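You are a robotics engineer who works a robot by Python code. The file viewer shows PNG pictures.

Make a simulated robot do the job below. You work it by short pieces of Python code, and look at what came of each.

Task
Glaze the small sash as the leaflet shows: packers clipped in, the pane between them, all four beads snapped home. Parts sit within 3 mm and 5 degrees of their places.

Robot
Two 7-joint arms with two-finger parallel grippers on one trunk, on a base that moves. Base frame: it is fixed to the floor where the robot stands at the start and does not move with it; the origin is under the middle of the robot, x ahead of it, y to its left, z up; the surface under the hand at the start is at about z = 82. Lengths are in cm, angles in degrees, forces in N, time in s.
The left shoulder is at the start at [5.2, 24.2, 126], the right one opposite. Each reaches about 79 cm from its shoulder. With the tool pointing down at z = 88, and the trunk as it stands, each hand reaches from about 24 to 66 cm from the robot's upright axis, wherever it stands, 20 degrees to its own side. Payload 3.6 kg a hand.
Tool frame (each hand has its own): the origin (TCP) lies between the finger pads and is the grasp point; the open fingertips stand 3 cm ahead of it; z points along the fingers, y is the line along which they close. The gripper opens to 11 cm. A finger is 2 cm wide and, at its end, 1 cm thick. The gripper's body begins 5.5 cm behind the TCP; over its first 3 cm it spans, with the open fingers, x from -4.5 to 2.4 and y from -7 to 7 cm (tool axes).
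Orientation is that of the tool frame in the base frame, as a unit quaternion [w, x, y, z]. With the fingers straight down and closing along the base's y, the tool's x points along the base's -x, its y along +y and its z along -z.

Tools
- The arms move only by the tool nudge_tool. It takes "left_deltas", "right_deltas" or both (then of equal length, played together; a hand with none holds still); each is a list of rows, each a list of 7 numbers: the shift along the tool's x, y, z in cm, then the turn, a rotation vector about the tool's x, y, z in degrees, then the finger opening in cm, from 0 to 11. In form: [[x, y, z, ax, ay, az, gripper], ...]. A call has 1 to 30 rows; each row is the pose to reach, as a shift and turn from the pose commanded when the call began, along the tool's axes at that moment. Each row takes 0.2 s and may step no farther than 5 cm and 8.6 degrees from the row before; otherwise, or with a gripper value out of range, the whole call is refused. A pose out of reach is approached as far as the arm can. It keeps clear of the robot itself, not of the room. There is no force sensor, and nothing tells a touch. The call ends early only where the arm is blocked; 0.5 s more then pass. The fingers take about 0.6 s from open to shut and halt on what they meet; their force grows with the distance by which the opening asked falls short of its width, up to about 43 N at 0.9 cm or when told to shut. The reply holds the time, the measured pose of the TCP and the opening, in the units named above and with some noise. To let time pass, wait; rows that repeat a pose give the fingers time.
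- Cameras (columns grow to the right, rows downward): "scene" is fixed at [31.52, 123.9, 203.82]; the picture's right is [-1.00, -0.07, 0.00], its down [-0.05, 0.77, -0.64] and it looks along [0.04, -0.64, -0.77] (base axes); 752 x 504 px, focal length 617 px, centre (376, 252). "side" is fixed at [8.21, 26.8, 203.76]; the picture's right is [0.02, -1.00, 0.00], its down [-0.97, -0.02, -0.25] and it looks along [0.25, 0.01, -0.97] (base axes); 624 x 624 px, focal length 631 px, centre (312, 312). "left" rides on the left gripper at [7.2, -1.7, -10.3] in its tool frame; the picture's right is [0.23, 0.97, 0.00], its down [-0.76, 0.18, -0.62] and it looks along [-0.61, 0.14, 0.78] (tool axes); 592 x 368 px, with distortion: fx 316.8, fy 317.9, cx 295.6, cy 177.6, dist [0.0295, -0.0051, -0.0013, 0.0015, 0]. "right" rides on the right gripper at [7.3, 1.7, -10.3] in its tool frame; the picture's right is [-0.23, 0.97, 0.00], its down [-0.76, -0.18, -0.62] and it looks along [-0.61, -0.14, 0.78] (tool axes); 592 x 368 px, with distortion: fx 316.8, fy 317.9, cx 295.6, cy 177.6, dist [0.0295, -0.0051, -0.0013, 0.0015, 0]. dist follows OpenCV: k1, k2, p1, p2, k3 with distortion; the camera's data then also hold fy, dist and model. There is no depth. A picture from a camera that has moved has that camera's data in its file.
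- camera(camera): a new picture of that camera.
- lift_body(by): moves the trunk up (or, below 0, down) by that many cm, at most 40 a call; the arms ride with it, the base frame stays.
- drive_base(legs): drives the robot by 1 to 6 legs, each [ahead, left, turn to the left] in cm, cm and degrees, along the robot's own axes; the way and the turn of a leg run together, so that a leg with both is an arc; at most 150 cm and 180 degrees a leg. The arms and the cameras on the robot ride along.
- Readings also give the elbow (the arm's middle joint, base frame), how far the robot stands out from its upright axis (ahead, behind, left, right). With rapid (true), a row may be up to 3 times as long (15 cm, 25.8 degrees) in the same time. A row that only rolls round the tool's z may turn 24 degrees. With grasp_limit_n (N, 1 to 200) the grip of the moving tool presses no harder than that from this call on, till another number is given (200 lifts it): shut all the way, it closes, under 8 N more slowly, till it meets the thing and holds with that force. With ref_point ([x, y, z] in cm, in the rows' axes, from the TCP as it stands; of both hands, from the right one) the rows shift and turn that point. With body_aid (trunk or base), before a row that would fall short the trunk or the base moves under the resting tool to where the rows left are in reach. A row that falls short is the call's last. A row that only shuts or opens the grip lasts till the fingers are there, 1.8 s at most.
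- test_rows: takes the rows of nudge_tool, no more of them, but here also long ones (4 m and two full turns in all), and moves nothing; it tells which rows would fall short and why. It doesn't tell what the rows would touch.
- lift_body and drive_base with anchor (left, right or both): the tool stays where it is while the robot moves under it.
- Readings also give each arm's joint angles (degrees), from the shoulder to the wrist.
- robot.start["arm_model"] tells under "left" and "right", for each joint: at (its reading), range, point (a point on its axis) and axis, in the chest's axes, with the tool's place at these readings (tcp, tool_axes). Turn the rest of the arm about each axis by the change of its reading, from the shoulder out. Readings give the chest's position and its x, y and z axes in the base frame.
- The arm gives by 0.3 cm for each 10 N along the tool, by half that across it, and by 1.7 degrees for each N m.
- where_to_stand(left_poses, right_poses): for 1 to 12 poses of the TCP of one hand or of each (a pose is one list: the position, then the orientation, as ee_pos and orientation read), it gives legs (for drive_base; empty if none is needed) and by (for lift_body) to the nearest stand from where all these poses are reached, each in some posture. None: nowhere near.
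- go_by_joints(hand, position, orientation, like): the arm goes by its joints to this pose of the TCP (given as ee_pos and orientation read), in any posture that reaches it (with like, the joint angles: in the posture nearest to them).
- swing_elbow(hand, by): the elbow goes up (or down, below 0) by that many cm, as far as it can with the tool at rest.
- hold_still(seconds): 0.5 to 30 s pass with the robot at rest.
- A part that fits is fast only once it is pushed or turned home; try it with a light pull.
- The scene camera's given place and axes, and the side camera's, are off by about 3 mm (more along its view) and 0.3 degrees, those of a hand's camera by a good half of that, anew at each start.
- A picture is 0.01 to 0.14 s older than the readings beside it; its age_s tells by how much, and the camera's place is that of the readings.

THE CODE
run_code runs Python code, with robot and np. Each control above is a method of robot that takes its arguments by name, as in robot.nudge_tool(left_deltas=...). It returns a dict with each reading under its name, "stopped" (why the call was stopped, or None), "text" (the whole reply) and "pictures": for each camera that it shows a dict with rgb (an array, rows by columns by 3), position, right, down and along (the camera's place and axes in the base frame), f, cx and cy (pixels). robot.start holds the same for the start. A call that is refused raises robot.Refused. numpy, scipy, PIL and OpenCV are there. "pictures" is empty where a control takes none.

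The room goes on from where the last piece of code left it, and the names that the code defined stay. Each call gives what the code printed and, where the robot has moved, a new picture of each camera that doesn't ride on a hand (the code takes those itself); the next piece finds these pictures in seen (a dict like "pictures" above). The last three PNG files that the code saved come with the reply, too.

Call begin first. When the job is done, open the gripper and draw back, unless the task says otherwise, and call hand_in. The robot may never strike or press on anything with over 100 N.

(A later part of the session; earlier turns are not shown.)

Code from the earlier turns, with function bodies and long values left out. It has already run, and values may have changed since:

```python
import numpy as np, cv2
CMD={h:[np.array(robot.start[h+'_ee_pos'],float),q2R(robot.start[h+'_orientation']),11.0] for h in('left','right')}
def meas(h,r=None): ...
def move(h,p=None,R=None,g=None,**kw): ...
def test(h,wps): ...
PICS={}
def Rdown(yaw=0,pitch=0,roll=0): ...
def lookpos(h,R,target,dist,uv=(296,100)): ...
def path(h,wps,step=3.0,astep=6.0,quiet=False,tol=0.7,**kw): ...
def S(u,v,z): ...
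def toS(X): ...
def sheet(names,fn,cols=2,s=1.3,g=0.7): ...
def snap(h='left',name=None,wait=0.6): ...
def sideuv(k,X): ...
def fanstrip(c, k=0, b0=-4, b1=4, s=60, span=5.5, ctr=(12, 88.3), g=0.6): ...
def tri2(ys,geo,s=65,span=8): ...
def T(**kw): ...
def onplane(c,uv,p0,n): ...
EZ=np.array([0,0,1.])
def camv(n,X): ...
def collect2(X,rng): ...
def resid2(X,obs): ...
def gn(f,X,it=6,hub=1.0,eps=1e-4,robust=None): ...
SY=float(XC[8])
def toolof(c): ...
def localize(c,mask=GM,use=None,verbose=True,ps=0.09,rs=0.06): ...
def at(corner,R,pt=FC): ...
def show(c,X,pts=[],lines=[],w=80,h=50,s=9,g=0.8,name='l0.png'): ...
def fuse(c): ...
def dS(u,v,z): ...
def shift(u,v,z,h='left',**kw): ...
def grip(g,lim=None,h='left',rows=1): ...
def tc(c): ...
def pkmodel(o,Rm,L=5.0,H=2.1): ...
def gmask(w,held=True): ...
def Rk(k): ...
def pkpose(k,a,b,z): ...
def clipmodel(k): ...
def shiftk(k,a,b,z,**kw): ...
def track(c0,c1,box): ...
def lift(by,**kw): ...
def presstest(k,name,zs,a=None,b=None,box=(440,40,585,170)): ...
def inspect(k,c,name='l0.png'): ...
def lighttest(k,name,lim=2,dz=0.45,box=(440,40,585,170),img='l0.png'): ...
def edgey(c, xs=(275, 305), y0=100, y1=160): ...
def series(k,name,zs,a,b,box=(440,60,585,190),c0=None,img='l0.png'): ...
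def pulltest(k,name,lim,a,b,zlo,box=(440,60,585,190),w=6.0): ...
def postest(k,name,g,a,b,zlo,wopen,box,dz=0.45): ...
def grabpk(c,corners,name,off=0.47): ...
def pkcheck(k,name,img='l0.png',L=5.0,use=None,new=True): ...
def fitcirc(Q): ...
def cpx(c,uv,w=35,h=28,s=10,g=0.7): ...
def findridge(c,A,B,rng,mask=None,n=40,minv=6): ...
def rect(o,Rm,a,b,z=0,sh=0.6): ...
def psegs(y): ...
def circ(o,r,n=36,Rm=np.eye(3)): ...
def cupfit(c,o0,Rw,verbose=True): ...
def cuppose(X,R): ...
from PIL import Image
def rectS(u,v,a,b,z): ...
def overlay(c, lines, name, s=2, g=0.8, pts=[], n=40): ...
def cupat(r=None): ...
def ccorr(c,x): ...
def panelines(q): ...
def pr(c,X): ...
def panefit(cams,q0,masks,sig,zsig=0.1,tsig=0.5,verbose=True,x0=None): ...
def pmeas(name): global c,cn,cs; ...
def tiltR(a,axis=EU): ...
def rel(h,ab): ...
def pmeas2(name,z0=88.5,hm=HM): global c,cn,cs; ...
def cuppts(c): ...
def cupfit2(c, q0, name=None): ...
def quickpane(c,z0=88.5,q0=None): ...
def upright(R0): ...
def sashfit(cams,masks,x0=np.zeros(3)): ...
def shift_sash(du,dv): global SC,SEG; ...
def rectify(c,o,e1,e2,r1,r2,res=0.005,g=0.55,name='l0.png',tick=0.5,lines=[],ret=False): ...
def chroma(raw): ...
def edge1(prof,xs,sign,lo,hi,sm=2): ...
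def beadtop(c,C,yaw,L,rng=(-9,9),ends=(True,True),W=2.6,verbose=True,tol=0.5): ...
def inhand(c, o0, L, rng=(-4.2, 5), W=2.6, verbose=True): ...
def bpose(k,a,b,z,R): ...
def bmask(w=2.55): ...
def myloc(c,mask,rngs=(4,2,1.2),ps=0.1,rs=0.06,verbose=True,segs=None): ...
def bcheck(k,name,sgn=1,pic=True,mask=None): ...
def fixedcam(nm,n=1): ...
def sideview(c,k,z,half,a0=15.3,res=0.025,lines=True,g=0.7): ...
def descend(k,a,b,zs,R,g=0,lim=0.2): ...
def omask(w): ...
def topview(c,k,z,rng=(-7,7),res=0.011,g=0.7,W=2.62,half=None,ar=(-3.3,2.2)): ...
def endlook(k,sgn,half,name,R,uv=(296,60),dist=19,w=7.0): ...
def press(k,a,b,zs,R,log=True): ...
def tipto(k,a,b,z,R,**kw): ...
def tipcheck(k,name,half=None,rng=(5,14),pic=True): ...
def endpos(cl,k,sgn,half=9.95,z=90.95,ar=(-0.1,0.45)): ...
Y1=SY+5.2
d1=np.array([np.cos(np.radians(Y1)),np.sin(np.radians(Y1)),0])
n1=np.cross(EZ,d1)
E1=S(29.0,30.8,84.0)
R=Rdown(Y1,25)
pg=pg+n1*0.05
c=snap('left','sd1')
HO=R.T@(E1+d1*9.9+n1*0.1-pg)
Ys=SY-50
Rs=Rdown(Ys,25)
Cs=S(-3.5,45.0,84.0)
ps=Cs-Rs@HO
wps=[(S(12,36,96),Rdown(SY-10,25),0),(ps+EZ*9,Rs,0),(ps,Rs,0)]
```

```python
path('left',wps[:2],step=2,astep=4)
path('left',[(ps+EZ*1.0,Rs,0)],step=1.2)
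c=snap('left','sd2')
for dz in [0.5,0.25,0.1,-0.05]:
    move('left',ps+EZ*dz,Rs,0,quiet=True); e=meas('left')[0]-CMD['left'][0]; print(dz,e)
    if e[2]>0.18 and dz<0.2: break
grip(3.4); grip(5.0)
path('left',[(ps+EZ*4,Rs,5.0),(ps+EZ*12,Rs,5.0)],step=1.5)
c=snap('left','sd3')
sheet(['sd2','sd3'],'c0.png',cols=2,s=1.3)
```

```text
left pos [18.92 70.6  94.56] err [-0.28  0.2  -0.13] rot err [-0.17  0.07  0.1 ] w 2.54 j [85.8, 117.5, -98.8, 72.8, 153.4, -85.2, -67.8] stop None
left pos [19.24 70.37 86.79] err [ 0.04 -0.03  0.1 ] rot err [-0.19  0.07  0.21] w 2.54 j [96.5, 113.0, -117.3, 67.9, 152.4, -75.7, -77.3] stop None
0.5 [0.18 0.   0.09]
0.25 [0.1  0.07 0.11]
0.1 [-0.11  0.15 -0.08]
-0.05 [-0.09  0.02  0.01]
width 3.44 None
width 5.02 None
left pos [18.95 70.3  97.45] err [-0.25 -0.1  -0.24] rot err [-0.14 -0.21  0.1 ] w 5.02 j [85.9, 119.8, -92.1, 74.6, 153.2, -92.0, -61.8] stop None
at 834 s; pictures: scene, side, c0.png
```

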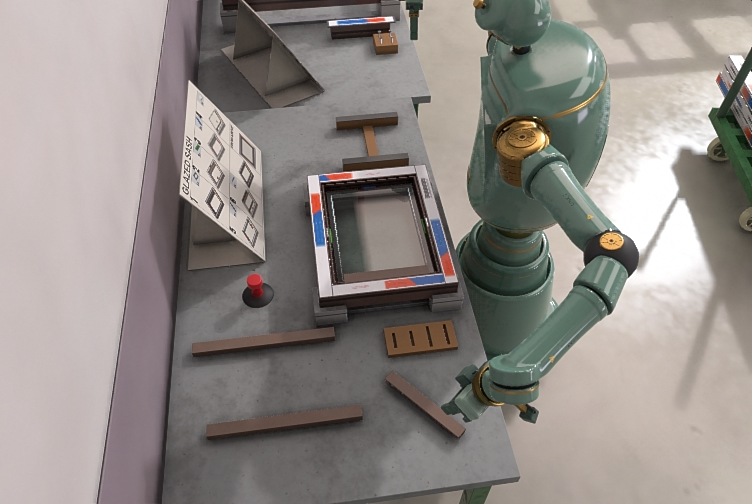

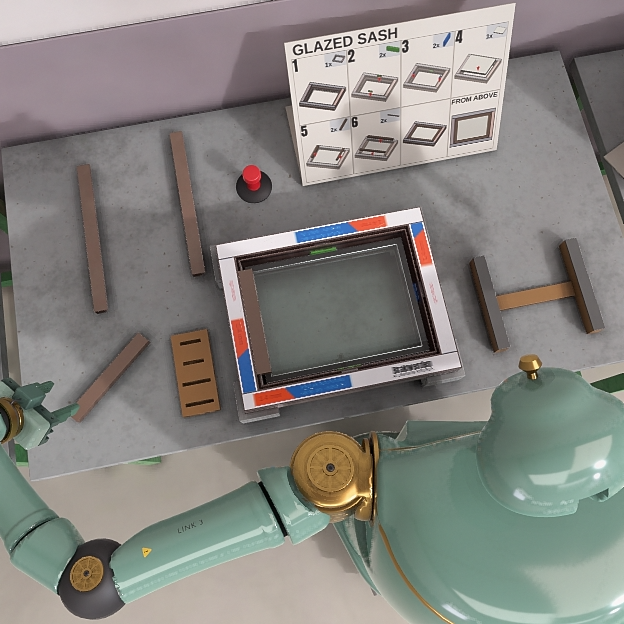

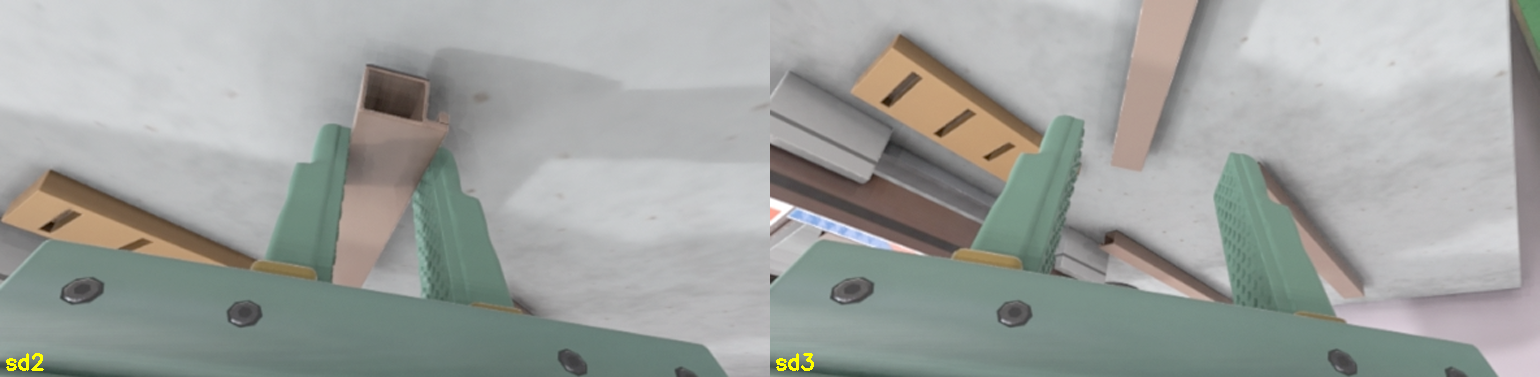

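```python
path('left',[(S(-3,44,100),Rdown(Ys+20,0),11.0)],step=2,astep=5)
lift(8.5)
R=Rdown(Ys+78,0); p=lookpos('left',R,Cs,26,(296,55)); print(toS(p))
test('left',[(p,R,11.0)])
path('left',[(p,R,11.0)],step=2,astep=5)
c=fuse(snap('left','sd4'))
o5,_,_=beadtop(c,Cs,Ys,19.9)
ds=np.array([np.cos(np.radians(Ys)),np.sin(np.radians(Ys)),0]); ns=np.cross(EZ,ds)
Ysb=Ys+o5['yaw2']; Csb=Cs+ds*(o5['e0']+o5['e1'])/2+ns*(o5['hi']-1.3)
o5,dsb,nsb=beadtop(c,Csb,Ysb,19.9)
rectify(c,Csb*[1,1,0]+[0,0,82],dsb,nsb,(-11.5,11.5),(-6,6),res=0.016,name='l0.png',tick=1,g=1.5)
Image.fromarray(c['rgb']).save('c0.png')
print(toS(Csb),Ysb-SY)
```

```text
left pos [26.1  64.84 99.93] err [-0.05  0.04 -0.07] rot err [-0.   -0.    0.17] w 11.02 j [62.9, 114.1, -67.7, 95.3, 130.9, -92.9, -6.9] stop None
None [-37.5, 38.8] [0.03 0.12 8.45]
[-3.71 44.75 98.45]
every row is in reach
left pos [25.3  65.16 98.57] err [ 0.01 -0.22  0.12] rot err [-0.18 -0.19  0.13] w 11.02 j [21.8, 110.1, -58.1, 90.5, 131.0, -60.8, 35.7] stop None
{'lo': -1.794, 'hi': 1.267, 'w': 3.062, 'yaw1': 0.075, 'yaw2': 0.115, 'e0': -9.839, 'e1': 10.005}
{'lo': -1.764, 'hi': 1.3, 'w': 3.064, 'yaw1': -0.016, 'yaw2': -0.013, 'e0': -9.927, 'e1': 9.923}
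[-3.47 44.92 84.  ] -49.88462264740339
at 842 s; pictures: scene, side, l0.png, c0.png
```

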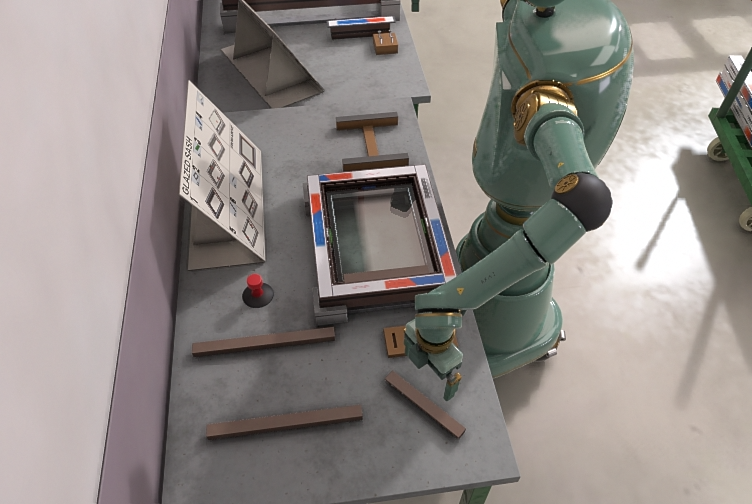

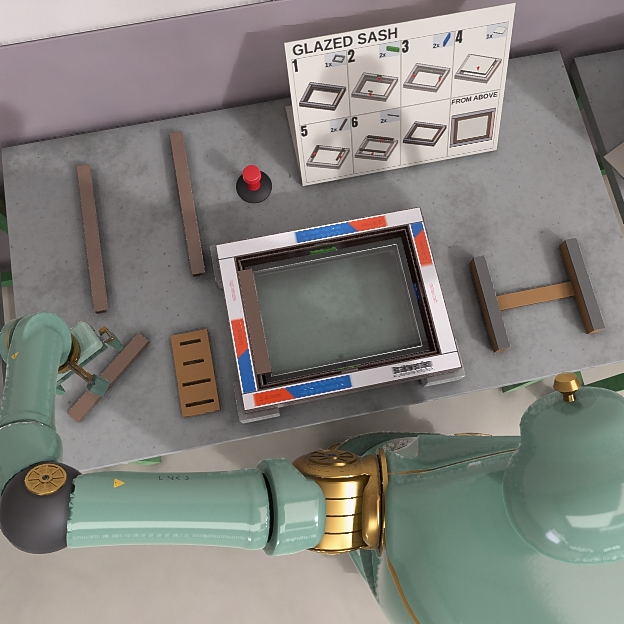

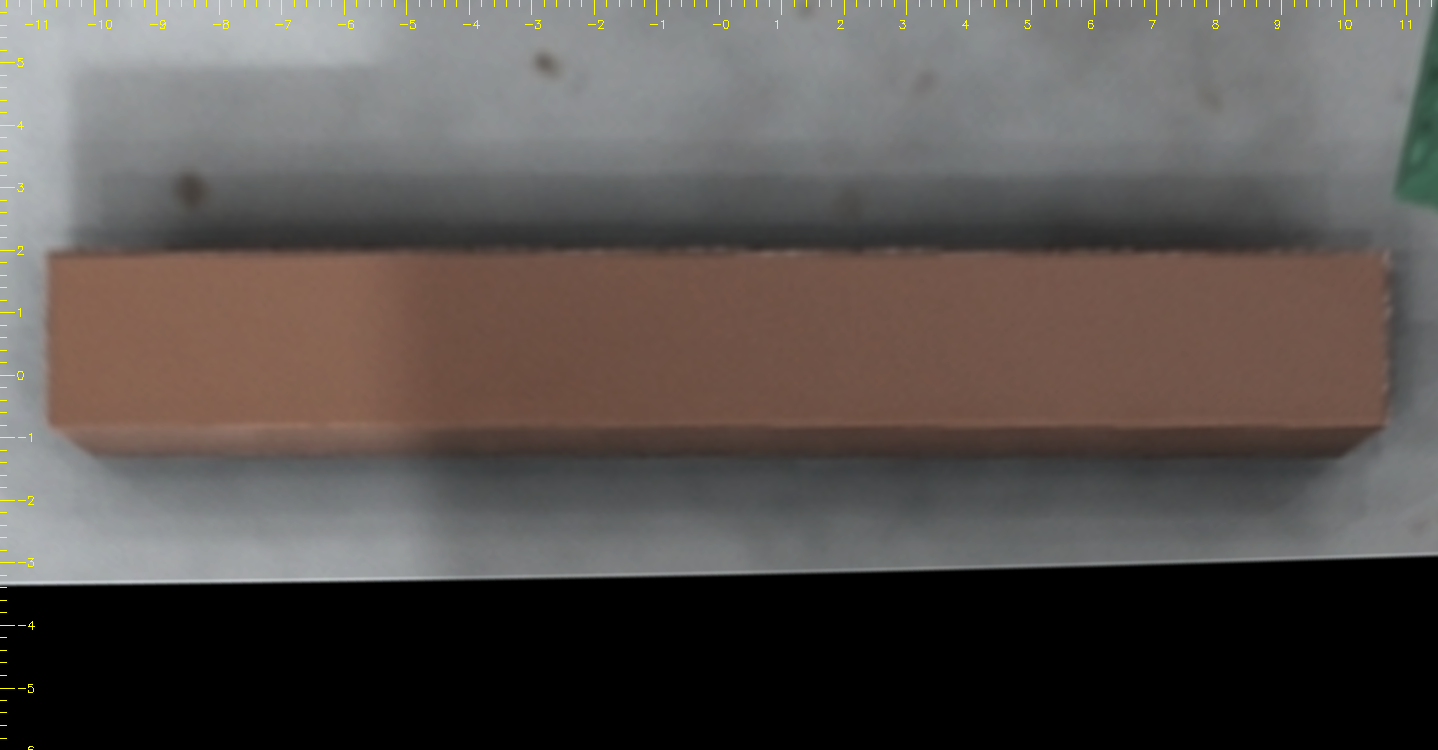

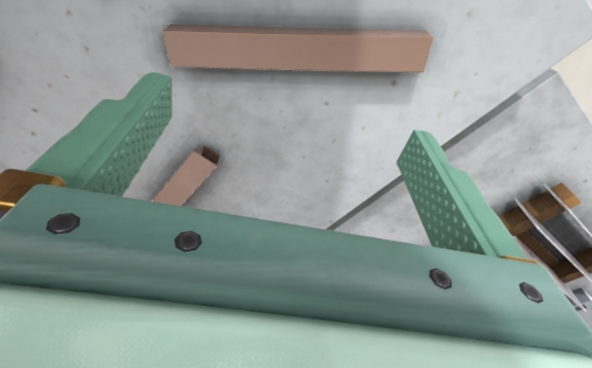

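```python
def touchtop(C,yaw,off,zs=(84.45,84.25,84.1,83.95,83.8,83.65)):
    R=Rdown(yaw,0); n=np.array([-np.sin(np.radians(yaw)),np.cos(np.radians(yaw)),0])
    for z in zs:
        move('left',C*[1,1,0]+off*n+EZ*(z+3.06),R,0,quiet=True,step=1.0)
        pm=meas('left')[0]; e=pm-CMD['left'][0]; print(z,round(pm[2]-3.06,2),e)
        if e[2]>0.2 and z<84.0: break
    move('left',C*[1,1,0]+off*n+EZ*88.5,R,0,quiet=True,step=1.0)
    return pm[2]
Rg=Rdown(Ysb,0)
path('left',[(Csb+EZ*9,Rg,4.0)],step=2,astep=6)
grip(0,200)
zt=touchtop(Csb,Ysb,-0.3)
grip(4.6)
move('left',Csb*[1,1,0]+EZ*88.0,Rg,4.6,quiet=True)
move('left',Csb*[1,1,0]+EZ*(zt-0.34),Rg,4.6,step=0.5)
c=fuse(snap('left','sd5'))
rectify(c,Csb*[1,1,0]+[0,0,82],dsb,nsb,(-7,9),(-6,6),res=0.016,name='l0.png',tick=1,g=1.5)
o7,_,_=beadtop(c,Csb,Ysb,19.8,rng=(-4.5,5),ends=(False,False))
print(Rg.T@(Csb-toolof(c)[0]))
```

```text
left pos [25.64 65.51 93.04] err [ 0.15 -0.08  0.04] rot err [-0.26 -0.4  -0.15] w 3.98 j [31.3, 101.3, -67.3, 85.4, 123.3, -59.6, -41.2] stop None
width 0.0 None
84.45 84.4 [ 0.11 -0.18 -0.05]
84.25 84.32 [-0.1  -0.25  0.07]
84.1 84.24 [-0.03 -0.17  0.14]
83.95 84.2 [-0.02 -0.16  0.25]
width 4.6 None
left pos [25.54 65.64 86.89] err [ 0.05  0.05 -0.03] rot err [-0.33 -0.25  0.07] w 4.6 j [28.7, 93.1, -69.8, 78.0, 120.5, -53.5, -44.4] stop None
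{'lo': -1.394, 'hi': 1.245, 'w': 2.639, 'yaw1': -0.051, 'yaw2': 0.199}
[-0.06 -0.05  2.95]
at 852 s; pictures: scene, side, l0.png
```

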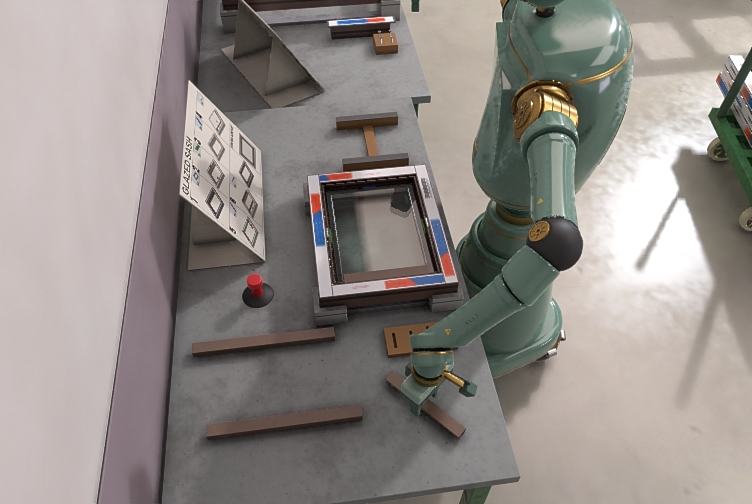

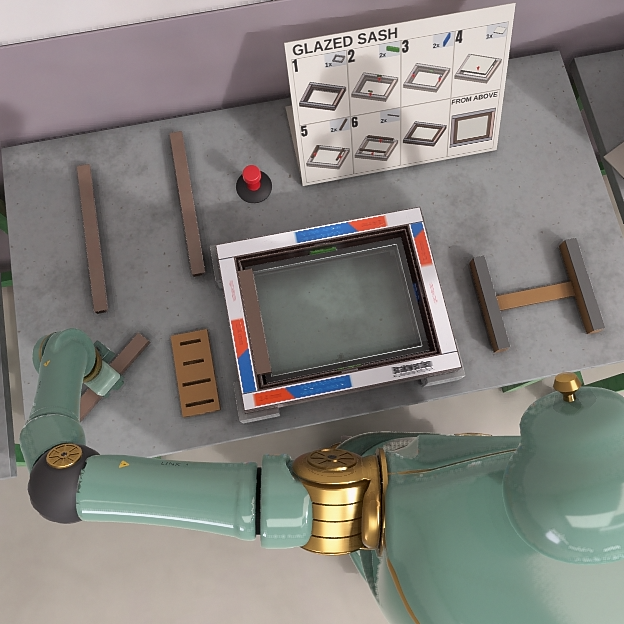

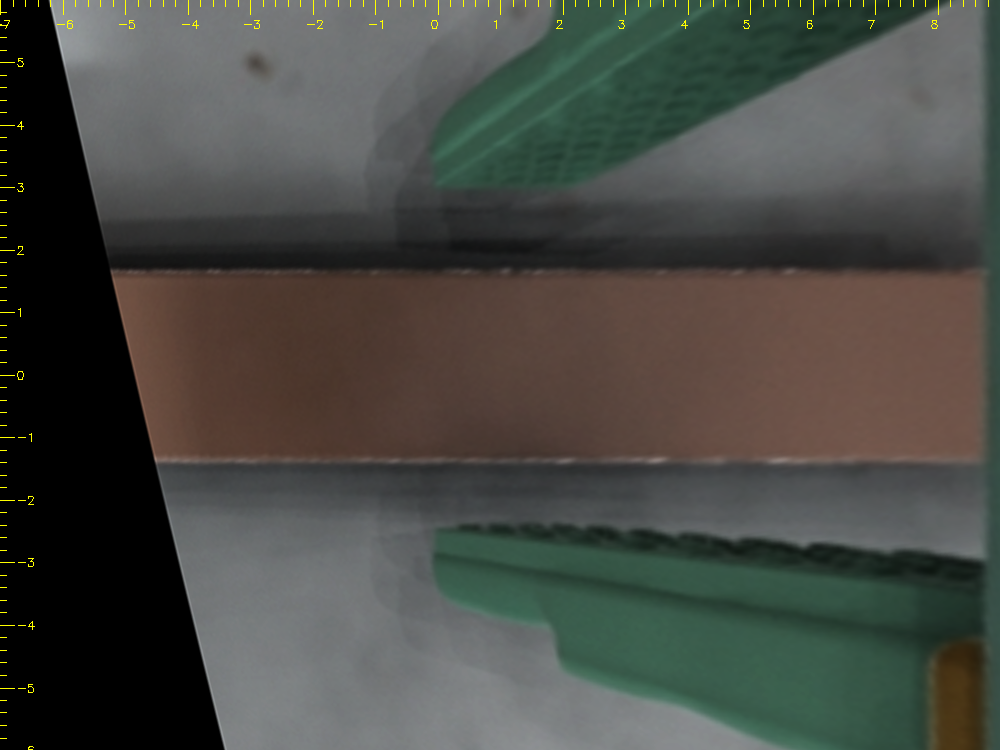

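```python
def touchtop(C,yaw,off,zs=(84.4,84.2,84.05,83.9,83.75,83.6,83.45)):
    R=Rdown(yaw,0); n=np.array([-np.sin(np.radians(yaw)),np.cos(np.radians(yaw)),0])
    for z in zs:
        move('left',C*[1,1,0]+off*n+EZ*(z+3.06),R,0,quiet=True,step=1.0)
        pm=meas('left')[0]; e=pm-CMD['left'][0]; print(z,round(pm[2]-3.06,2),e)
        if e[2]>0.36: break
    c=snap('left','touch',wait=0.5)
    cw,C_=inhand(c,np.array([0,0,3.06]),19.8)
    beadtop(cw,C_-np.array([0,off,0]),0,19.8,rng=(-4.2,-1.7),ends=(False,False))
    move('left',C*[1,1,0]+off*n+EZ*88.5,R,0,quiet=True,step=1.0)
    return pm[2]
move('left',Csb*[1,1,0]+EZ*88.5,Rg,4.6,quiet=True)
grip(0,200)
zt=touchtop(Csb,Ysb,-0.35)
for nm in ['sa7','sd5']:
    cw,C_=inhand(PICS[nm],np.array([0,0,2.78]),19.8)
    beadtop(cw,C_,0,19.8,rng=(-4.2,-1.7),ends=(False,False))
```

```text
width 0.02 None
84.4 84.27 [ 0.08 -0.06 -0.13]
84.2 84.27 [-0.1  -0.13  0.07]
84.05 84.24 [-0.09 -0.12  0.19]
83.9 84.08 [-0.02 -0.12  0.18]
83.75 84.08 [-0.02 -0.13  0.33]
83.6 84.08 [-0.02 -0.13  0.48]
{'lo': -1.327, 'hi': 1.313, 'w': 2.64, 'yaw1': 0.074, 'yaw2': 0.04}
{'lo': -1.319, 'hi': 1.301, 'w': 2.62, 'yaw1': -0.267, 'yaw2': -0.479}
{'lo': -1.448, 'hi': 1.153, 'w': 2.601, 'yaw1': -0.045, 'yaw2': 0.039}
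at 857 s; pictures: scene, side
```

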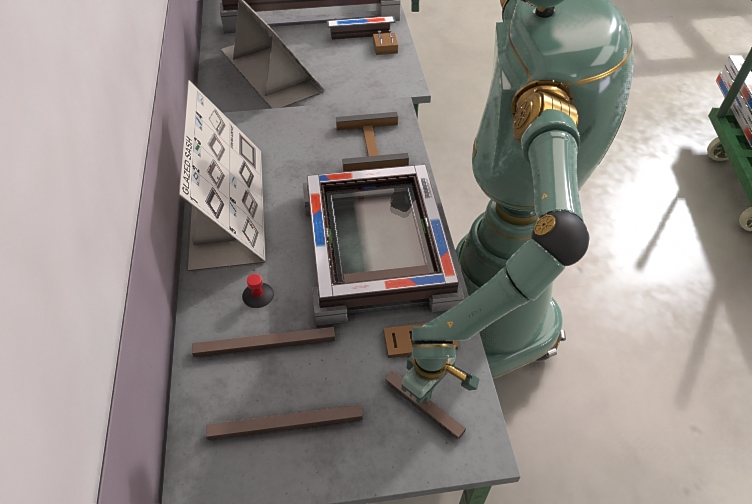

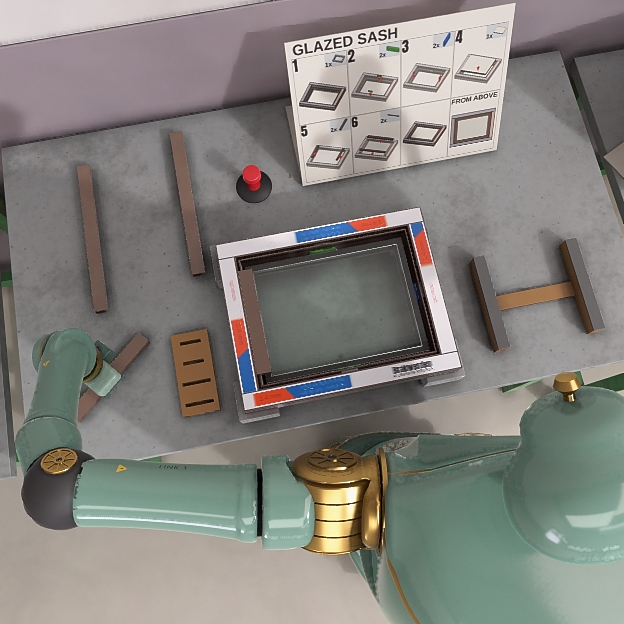

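```python
grip(4.6)
Cg=Csb*[1,1,0]-0.07*nsb-0.08*dsb
move('left',Cg+EZ*88.0,Rg,4.6,quiet=True)
move('left',Cg+EZ*(zt-0.36),Rg,4.6,step=0.5)
c=snap('left','sd6')
cw,C_=inhand(c,np.array([0,0,2.78]),19.8)
beadtop(cw,C_,0,19.8,rng=(-4.2,-1.7),ends=(False,False))
grip(0,25)
c=snap('left','sd7'); cf=fuse(c)
rectify(cf,Csb*[1,1,0]+[0,0,82],dsb,nsb,(-7,9),(-6,6),res=0.016,name='l0.png',tick=1,g=1.5)
pt,Rt=toolof(cf)[:2]
print('bead centre in tool',Rt.T@(Csb-pt))
cw,C_=inhand(c,np.array([0,0,2.78]),19.8)
beadtop(cw,C_,0,19.8,rng=(-4.2,-1.7),ends=(False,False));beadtop(cw,C_,0,19.8,rng=(-4.2,5),ends=(False,False),tol=0.25)
```

```text
width 4.57 None
left pos [25.41 65.38 86.79] err [ 0.03 -0.2   0.01] rot err [-0.29 -0.14  0.07] w 4.57 j [28.0, 93.4, -69.5, 78.8, 120.3, -52.9, -44.2] stop None
{'lo': -1.242, 'hi': 1.401, 'w': 2.643, 'yaw1': -0.097, 'yaw2': 0.176}
width 2.54 None
bead centre in tool [0.06 0.21 2.79]
{'lo': -1.343, 'hi': 1.291, 'w': 2.633, 'yaw1': 0.082, 'yaw2': 0.181}
{'lo': -1.246, 'hi': 1.287, 'w': 2.534, 'yaw1': 2.641, 'yaw2': 0.16}
at 862 s; pictures: scene, side, l0.png
```

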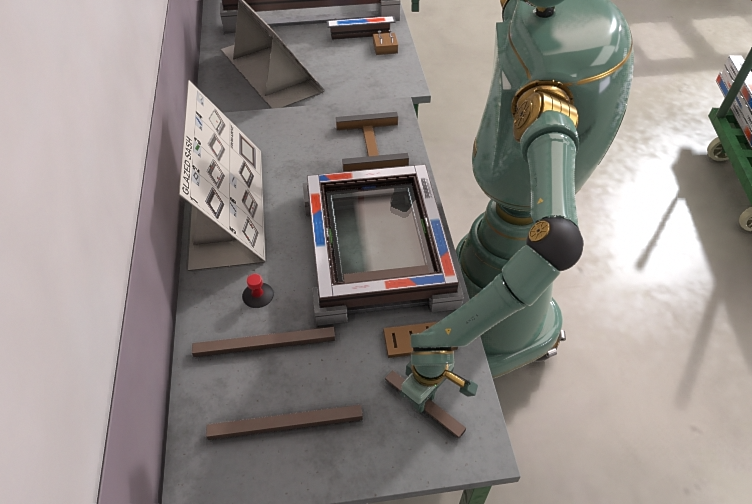

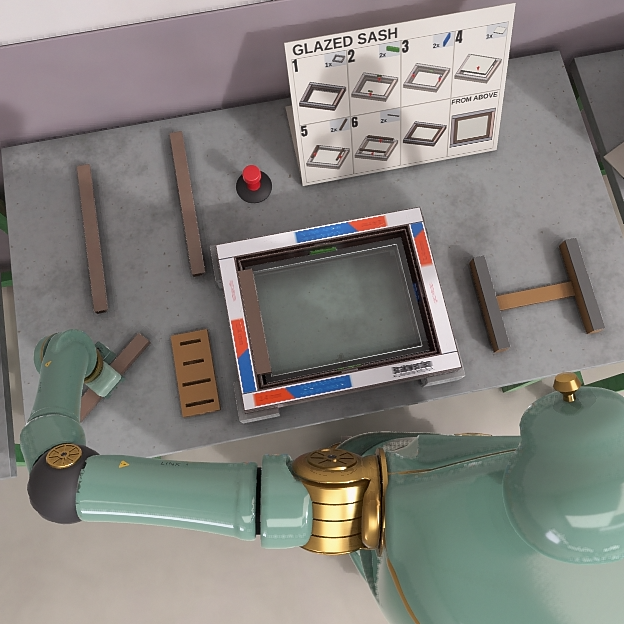

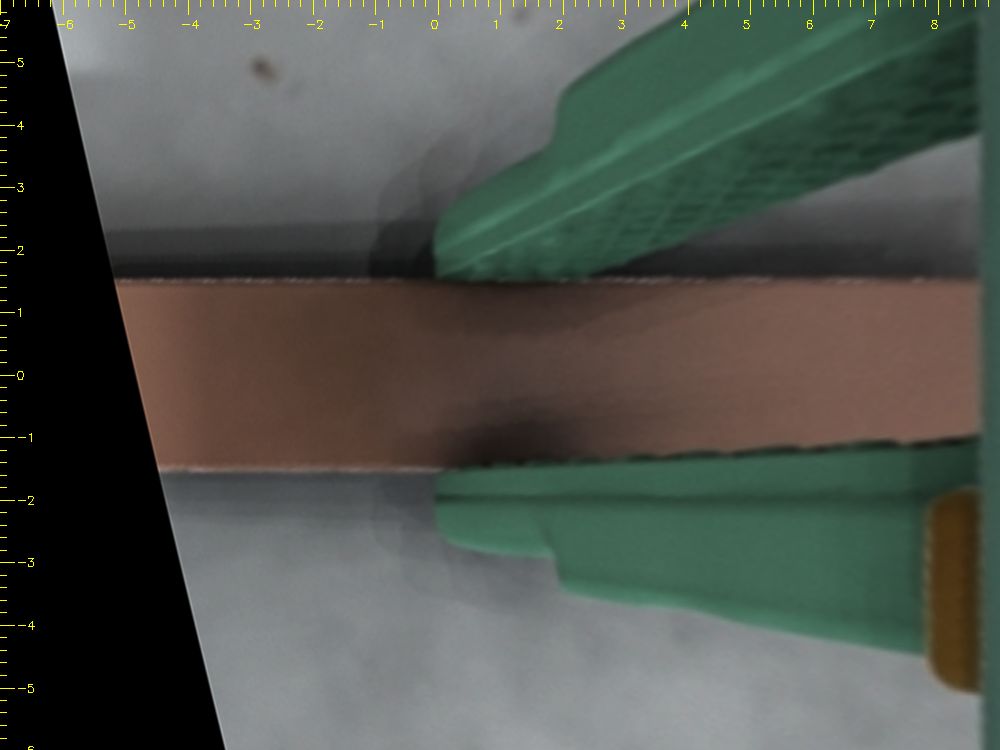

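```python
BO=np.array([0.09,-0.025,2.78]); BYAW=0.15
move('left',CMD['left'][0]+EZ*1.0,Rg,0,step=0.4,quiet=True)
c=snap('left','sd8')
cw,C_=inhand(c,np.array([0,0,2.78]),19.8)
beadtop(cw,C_,0,19.8,rng=(-4.2,-1.7),ends=(False,False))
move('left',CMD['left'][0]*[1,1,0]+EZ*99.5,Rg,0,step=1.5)
R1=Rdown(SY-180-BYAW,0)
wps=[(S(2,20,99.5),Rdown(SY-80,0),0),(S(2,0,99.5),Rdown(SY-130,0),0),(bpose(1,14,0,96,R1),R1,0),(bpose(1,15.3,0,90.9,R1),R1,0)]
test('left',wps)
print([ (j['range']) for j in robot.start['arm_model']['left']['joints']] if 'joints' in robot.start['arm_model']['left'] else robot.start['arm_model']['left'])
```

```text
{'lo': -1.335, 'hi': 1.28, 'w': 2.615, 'yaw1': 0.116, 'yaw2': 0.127}
left pos [25.36 65.43 99.77] err [-0.02 -0.15  0.27] rot err [-0.11 -0.33  0.07] w 2.55 j [31.1, 109.3, -61.8, 90.3, 129.1, -66.9, -39.2] stop None
every row is in reach
{'at': [98.74, 76.81, -67.25, 120.58, 163.73, -146.38, 105.75], 'range': [[-66.0, 170.0], [-23.0, 147.0], [-147.0, 147.0], [2.0, 144.0], [-164.0, 164.0], [-164.0, 164.0], [-172.0, 172.0]], 'point': [[1.95, 17.34, 0.03], [1.94, 24.15, 0.03], [4.06, 33.26, 0.35], [11.4, 53.91, 2.63], [18.71, 49.81, 7.44], [30.43, 36.56, 15.84], [30.92, 36.56, 10.36]], 'axis': [[0.0, -1.0, -0.0002], [-0.1523, -0.0002, 0.9883], [-0.2255, -0.9736, -0.0349], [0.5126, -0.0881, -0.8541], [-0.5985, 0.6766, -0.429], [-0.8748, 0.2343, 0.4241], [-0.089, -0.0003, 0.996]], 'slides': [False, False, False, False, False, False, False], 'tcp': [32.12, 36.56, -3.08], 'tool_axes': [[-0.996, -0.0008, -0.089], [-0.0008, 1.0, 0.0003], [0.089, 0.0003, -0.996]]}
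at 866 s; pictures: scene, side
```

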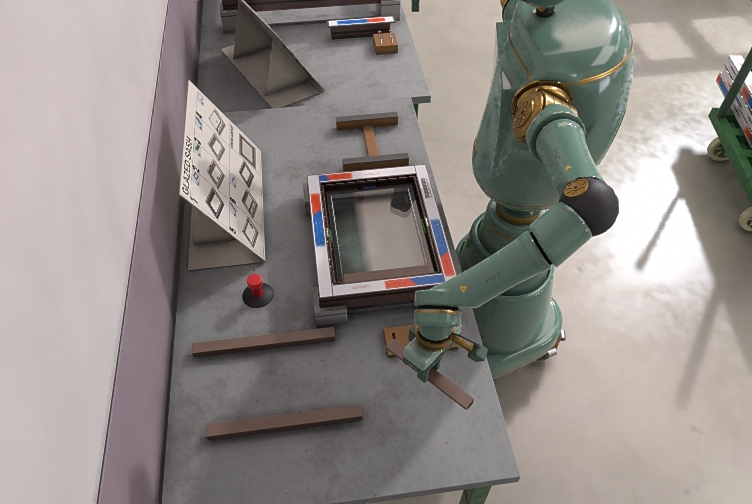

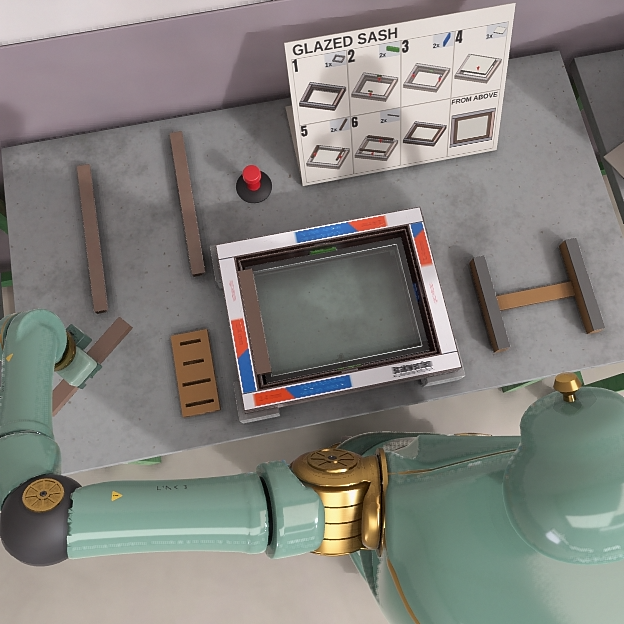

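```python
path('left',wps[:2],step=1.8,astep=4)
path('left',[wps[2],(bpose(1,15.0,0,94.0,R1),R1,0)],step=1.5,astep=4)
X,yaw,cl=bcheck(1,'se0')
Image.fromarray(cl['rgb']).save('c0.png')
```

```text
left pos [40.61 22.91 99.65] err [ 0.08 -0.01  0.15] rot err [-0.27 -0.43  0.2 ] w 2.55 j [54.0, 47.6, -53.8, 117.8, 115.4, -131.3, -11.0] stop None
left pos [41.9   7.54 97.04] err [ 0.16 -0.26  0.26] rot err [-0.08 -0.35  0.19] w 2.55 j [56.2, 20.4, -61.1, 104.4, 109.8, -139.6, -45.2] stop None
loc 7:25/0.00 11:8/-0.04 dx [ 0.06 -0.02  0.   -0.   -0.01 -0.01]
bead a,b,z [15.35  0.21 94.3 ] yaw 0.17 slope 0.17 cmd [15.  0. 94.] read [15.25  0.1  94.27] w 2.55
at 875 s; pictures: scene, side, l0.png, c0.png
```

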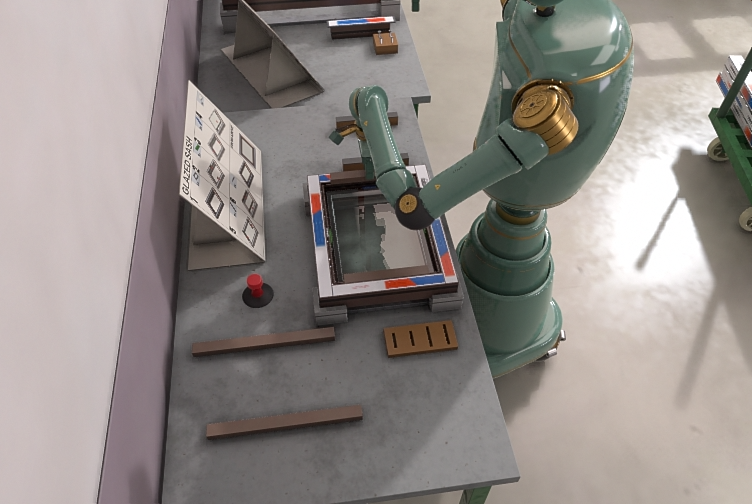

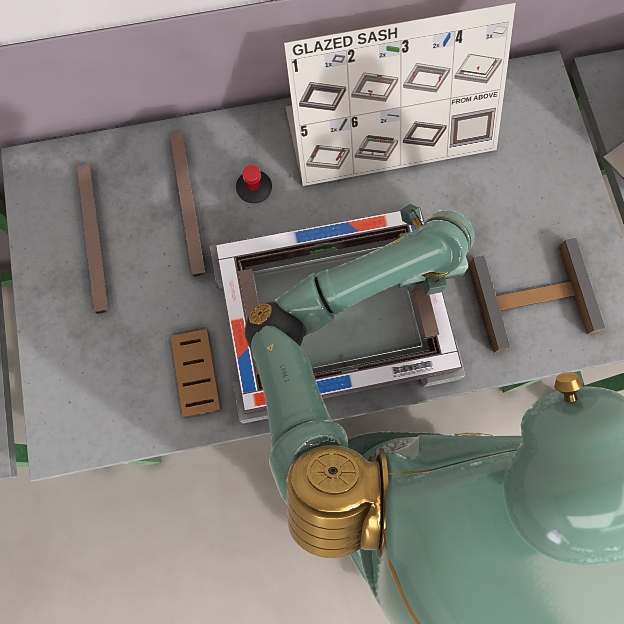

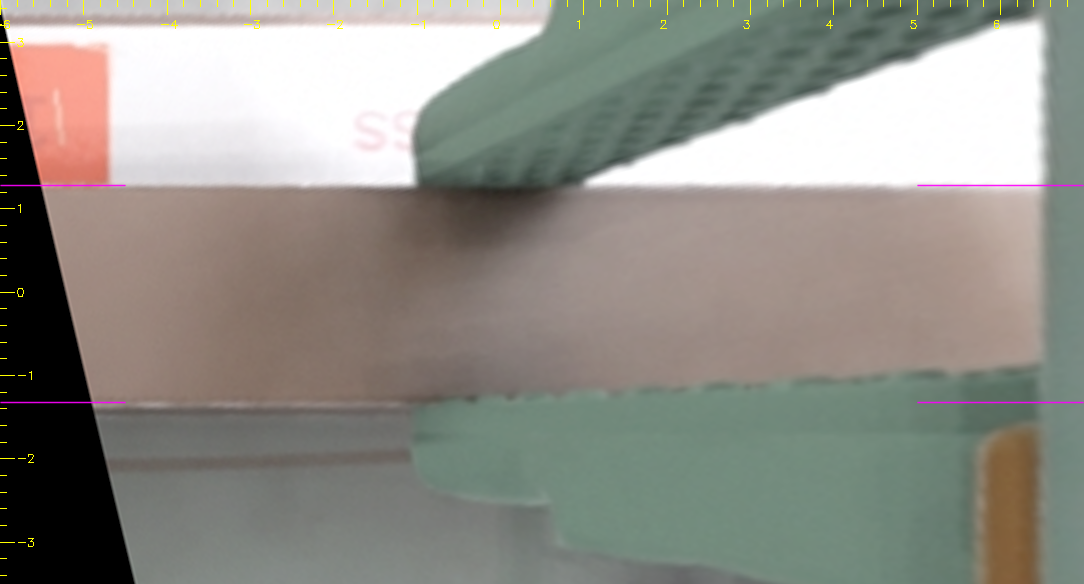

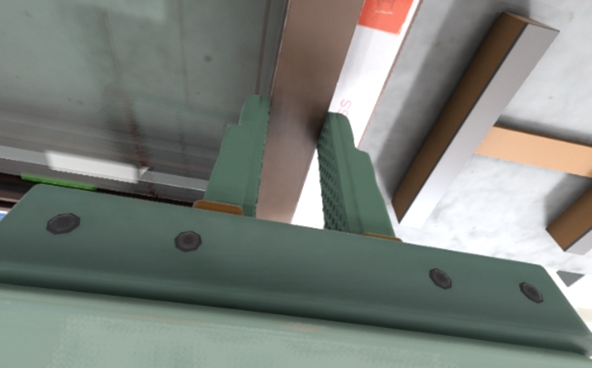

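```python
path('left',[(bpose(1,14.75,-0.15,93.7,R1),R1,0),(bpose(1,14.75,-0.15,92.0,R1),R1,0)],step=0.5)
X,yaw,cl=bcheck(1,'se1')
```

```text
left pos [41.63  7.79 95.01] err [ 0.09 -0.22  0.23] rot err [-0.19 -0.37  0.19] w 2.55 j [52.7, 20.4, -60.2, 104.0, 105.2, -138.0, -48.2] stop None
loc 3:21/0.03 7:27/-0.02 11:10/0.03 dx [ 0.01 -0.07 -0.02 -0.   -0.01 -0.02]
bead a,b,z [15.11 -0.06 92.25] yaw 0.15 slope 0.26 cmd [14.75 -0.15 92.  ] read [15.   -0.1  92.24] w 2.55
at 877 s; pictures: scene, side, l0.png
```

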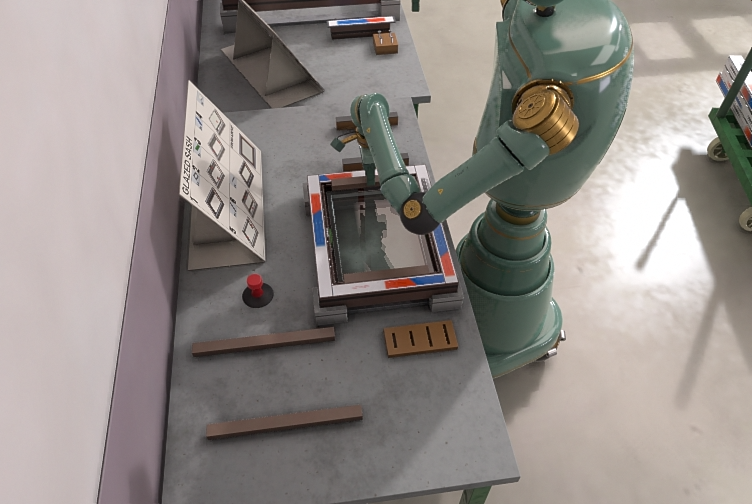

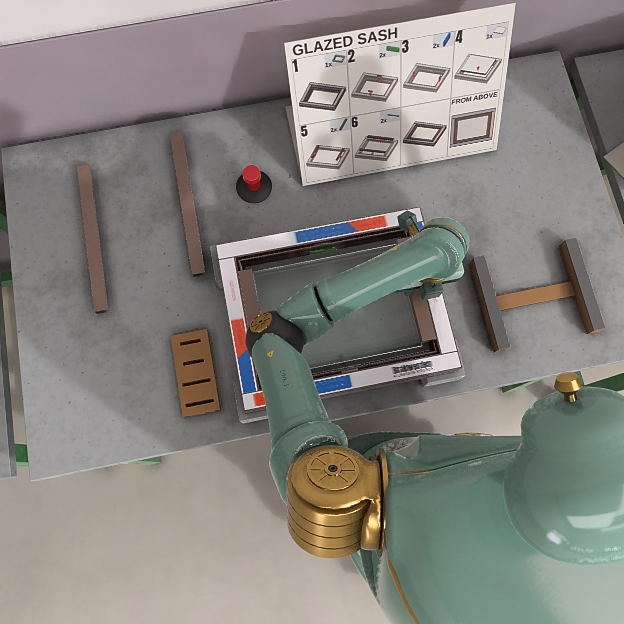

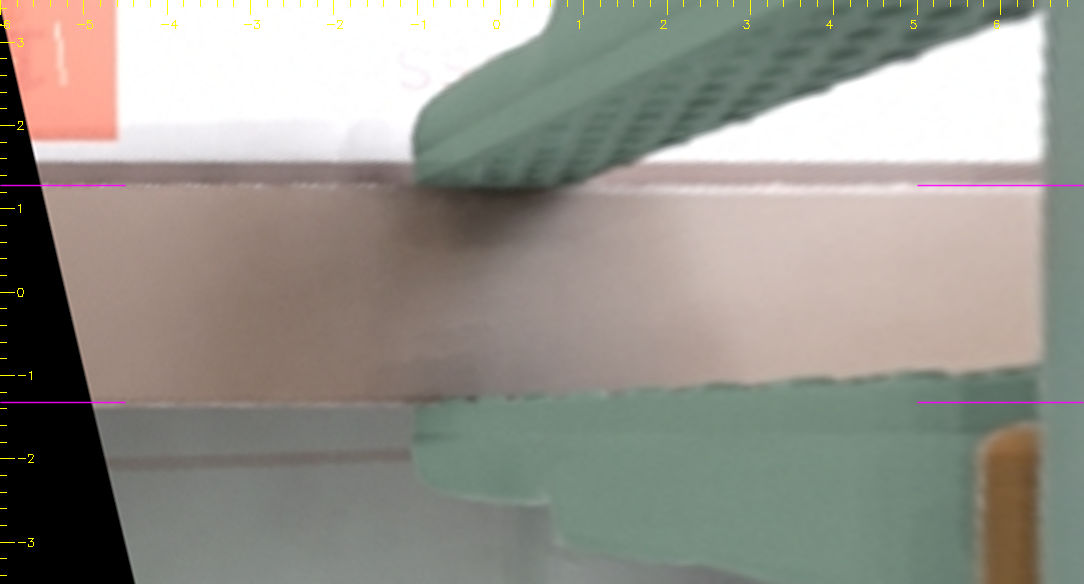

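```python
path('left',[(bpose(1,15.03,-0.1,91.9,R1),R1,0)],step=0.1)
X,yaw,cl=bcheck(1,'se2',pic=False)
if 15.24<X[0]<15.42 and abs(X[1])<0.12:
    descend(1,15.03,-0.1,[91.65,91.45,91.3,91.15],R1,lim=0.42)
    X,yaw,cl=bcheck(1,'se3')
```

```text
left pos [41.89  7.69 95.03] err [ 0.25 -0.05  0.35] rot err [-0.08 -0.35  0.19] w 2.55 j [52.0, 19.5, -59.2, 103.2, 104.8, -139.0, -48.4] stop None
loc 7:25/0.03 11:10/0.03 dx [-0.05 -0.07  0.04 -0.01 -0.   -0.02]
bead a,b,z [15.28  0.17 92.29] yaw 0.25 slope 0.32 cmd [15.03 -0.1  91.9 ] read [15.15  0.13 92.26] w 2.55
at 879 s; pictures: scene, side
```

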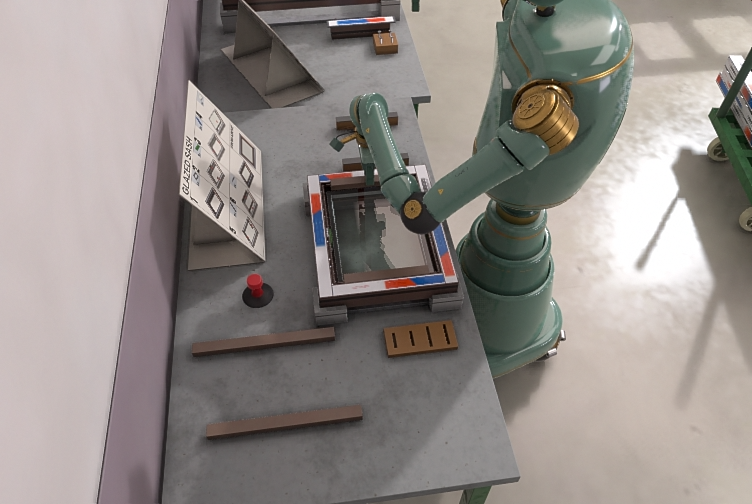

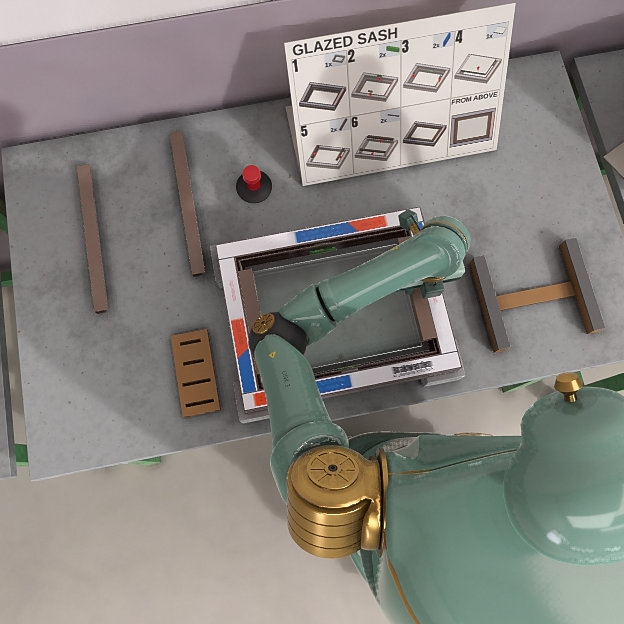

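```python
R1=Rdown(SY-180-BYAW-0.15,0)
descend(1,15.05,-0.2,[91.6,91.4,91.25,91.1],R1,lim=0.5)
X,yaw,cl=bcheck(1,'se3')
```

```text
91.6 [15.14 -0.14 91.98] dz 0.38 [ 0.33 -0.15  0.34] 2.55
91.4 [15.08 -0.13 91.69] dz 0.29 [ 0.32 -0.27  0.34] 2.55
91.25 [15.21 -0.14 91.54] dz 0.29 [ 0.33 -0.15  0.34] 2.55
91.1 [15.13 -0.14 91.42] dz 0.32 [ 0.33 -0.15  0.34] 2.55
loc 3:19/0.07 7:25/-0.03 11:10/0.03 dx [ 0.02 -0.15 -0.07 -0.01 -0.01 -0.01]
bead a,b,z [15.37 -0.08 91.33] yaw 0.05 slope 0.29 cmd [15.05 -0.2  91.1 ] read [15.13 -0.14 91.43] w 2.55
at 881 s; pictures: scene, side, l0.png
```

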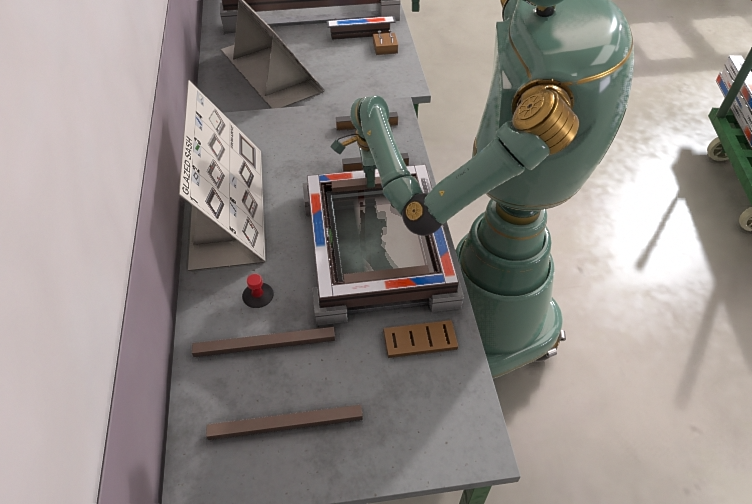

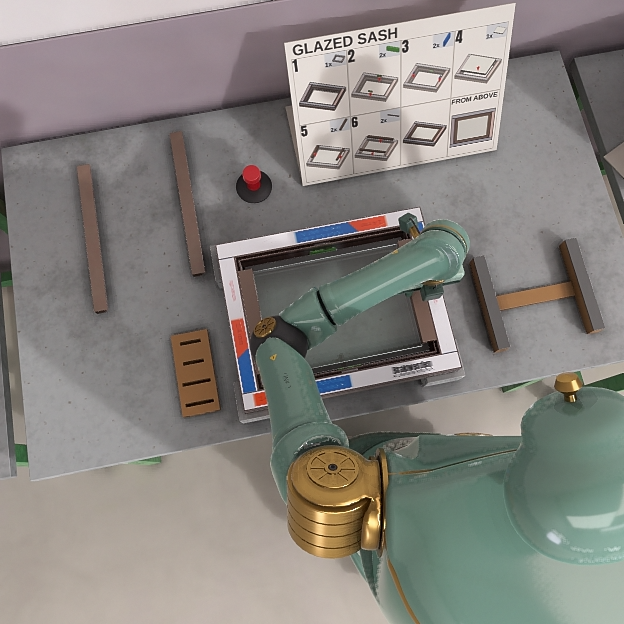

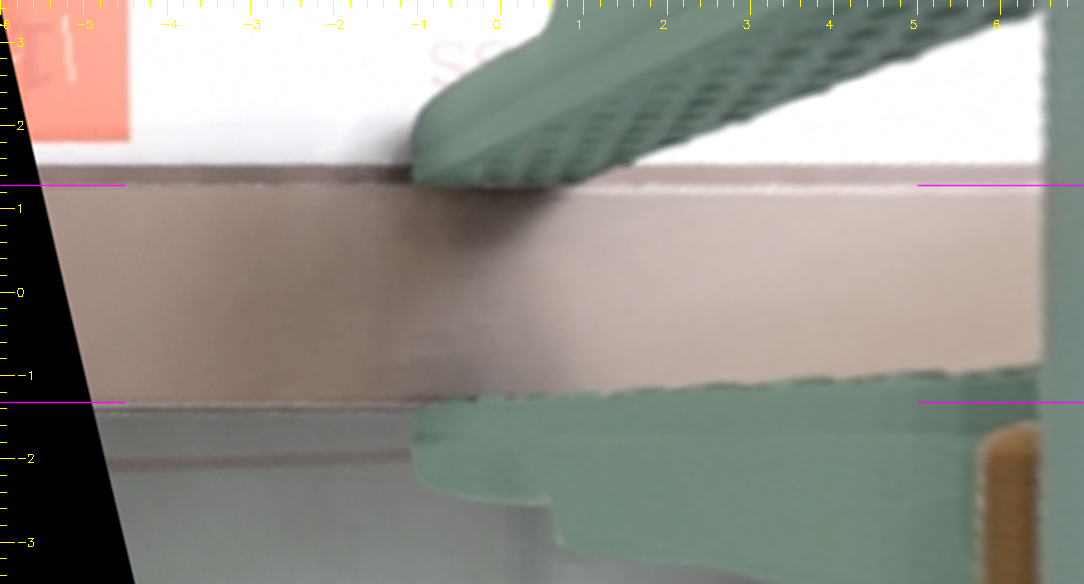

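```python
bc=-0.2; zc=91.05
for it in range(5):
    bc-=0.8*X[1]
    move('left',bpose(1,14.98,bc,zc,R1),R1,0,quiet=True)
    X,yaw,cl=bcheck(1,'se4')
    if abs(X[1])<0.035: break
```

```text
loc 3:19/0.05 7:25/-0.04 11:10/0.03 dx [ 0.02 -0.16 -0.07 -0.01 -0.01 -0.  ]
bead a,b,z [15.37 -0.08 91.33] yaw 0.06 slope 0.28 cmd [14.98 -0.14 91.05] read [15.13 -0.13 91.43] w 2.55
loc 3:19/0.06 7:26/-0.02 11:10/0.04 dx [ 0.04 -0.14 -0.04 -0.01 -0.01 -0.01]
bead a,b,z [15.31  0.07 91.34] yaw 0.15 slope 0.23 cmd [14.98 -0.08 91.05] read [15.22  0.   91.41] w 2.55
loc 3:20/0.05 7:26/0.00 11:10/0.04 dx [ 0.02 -0.02 -0.06  0.   -0.01 -0.01]
bead a,b,z [15.31  0.01 91.3 ] yaw 0.10 slope 0.20 cmd [14.98 -0.13 91.05] read [15.18 -0.1  91.35] w 2.55
at 884 s; pictures: scene, side, l0.png
```

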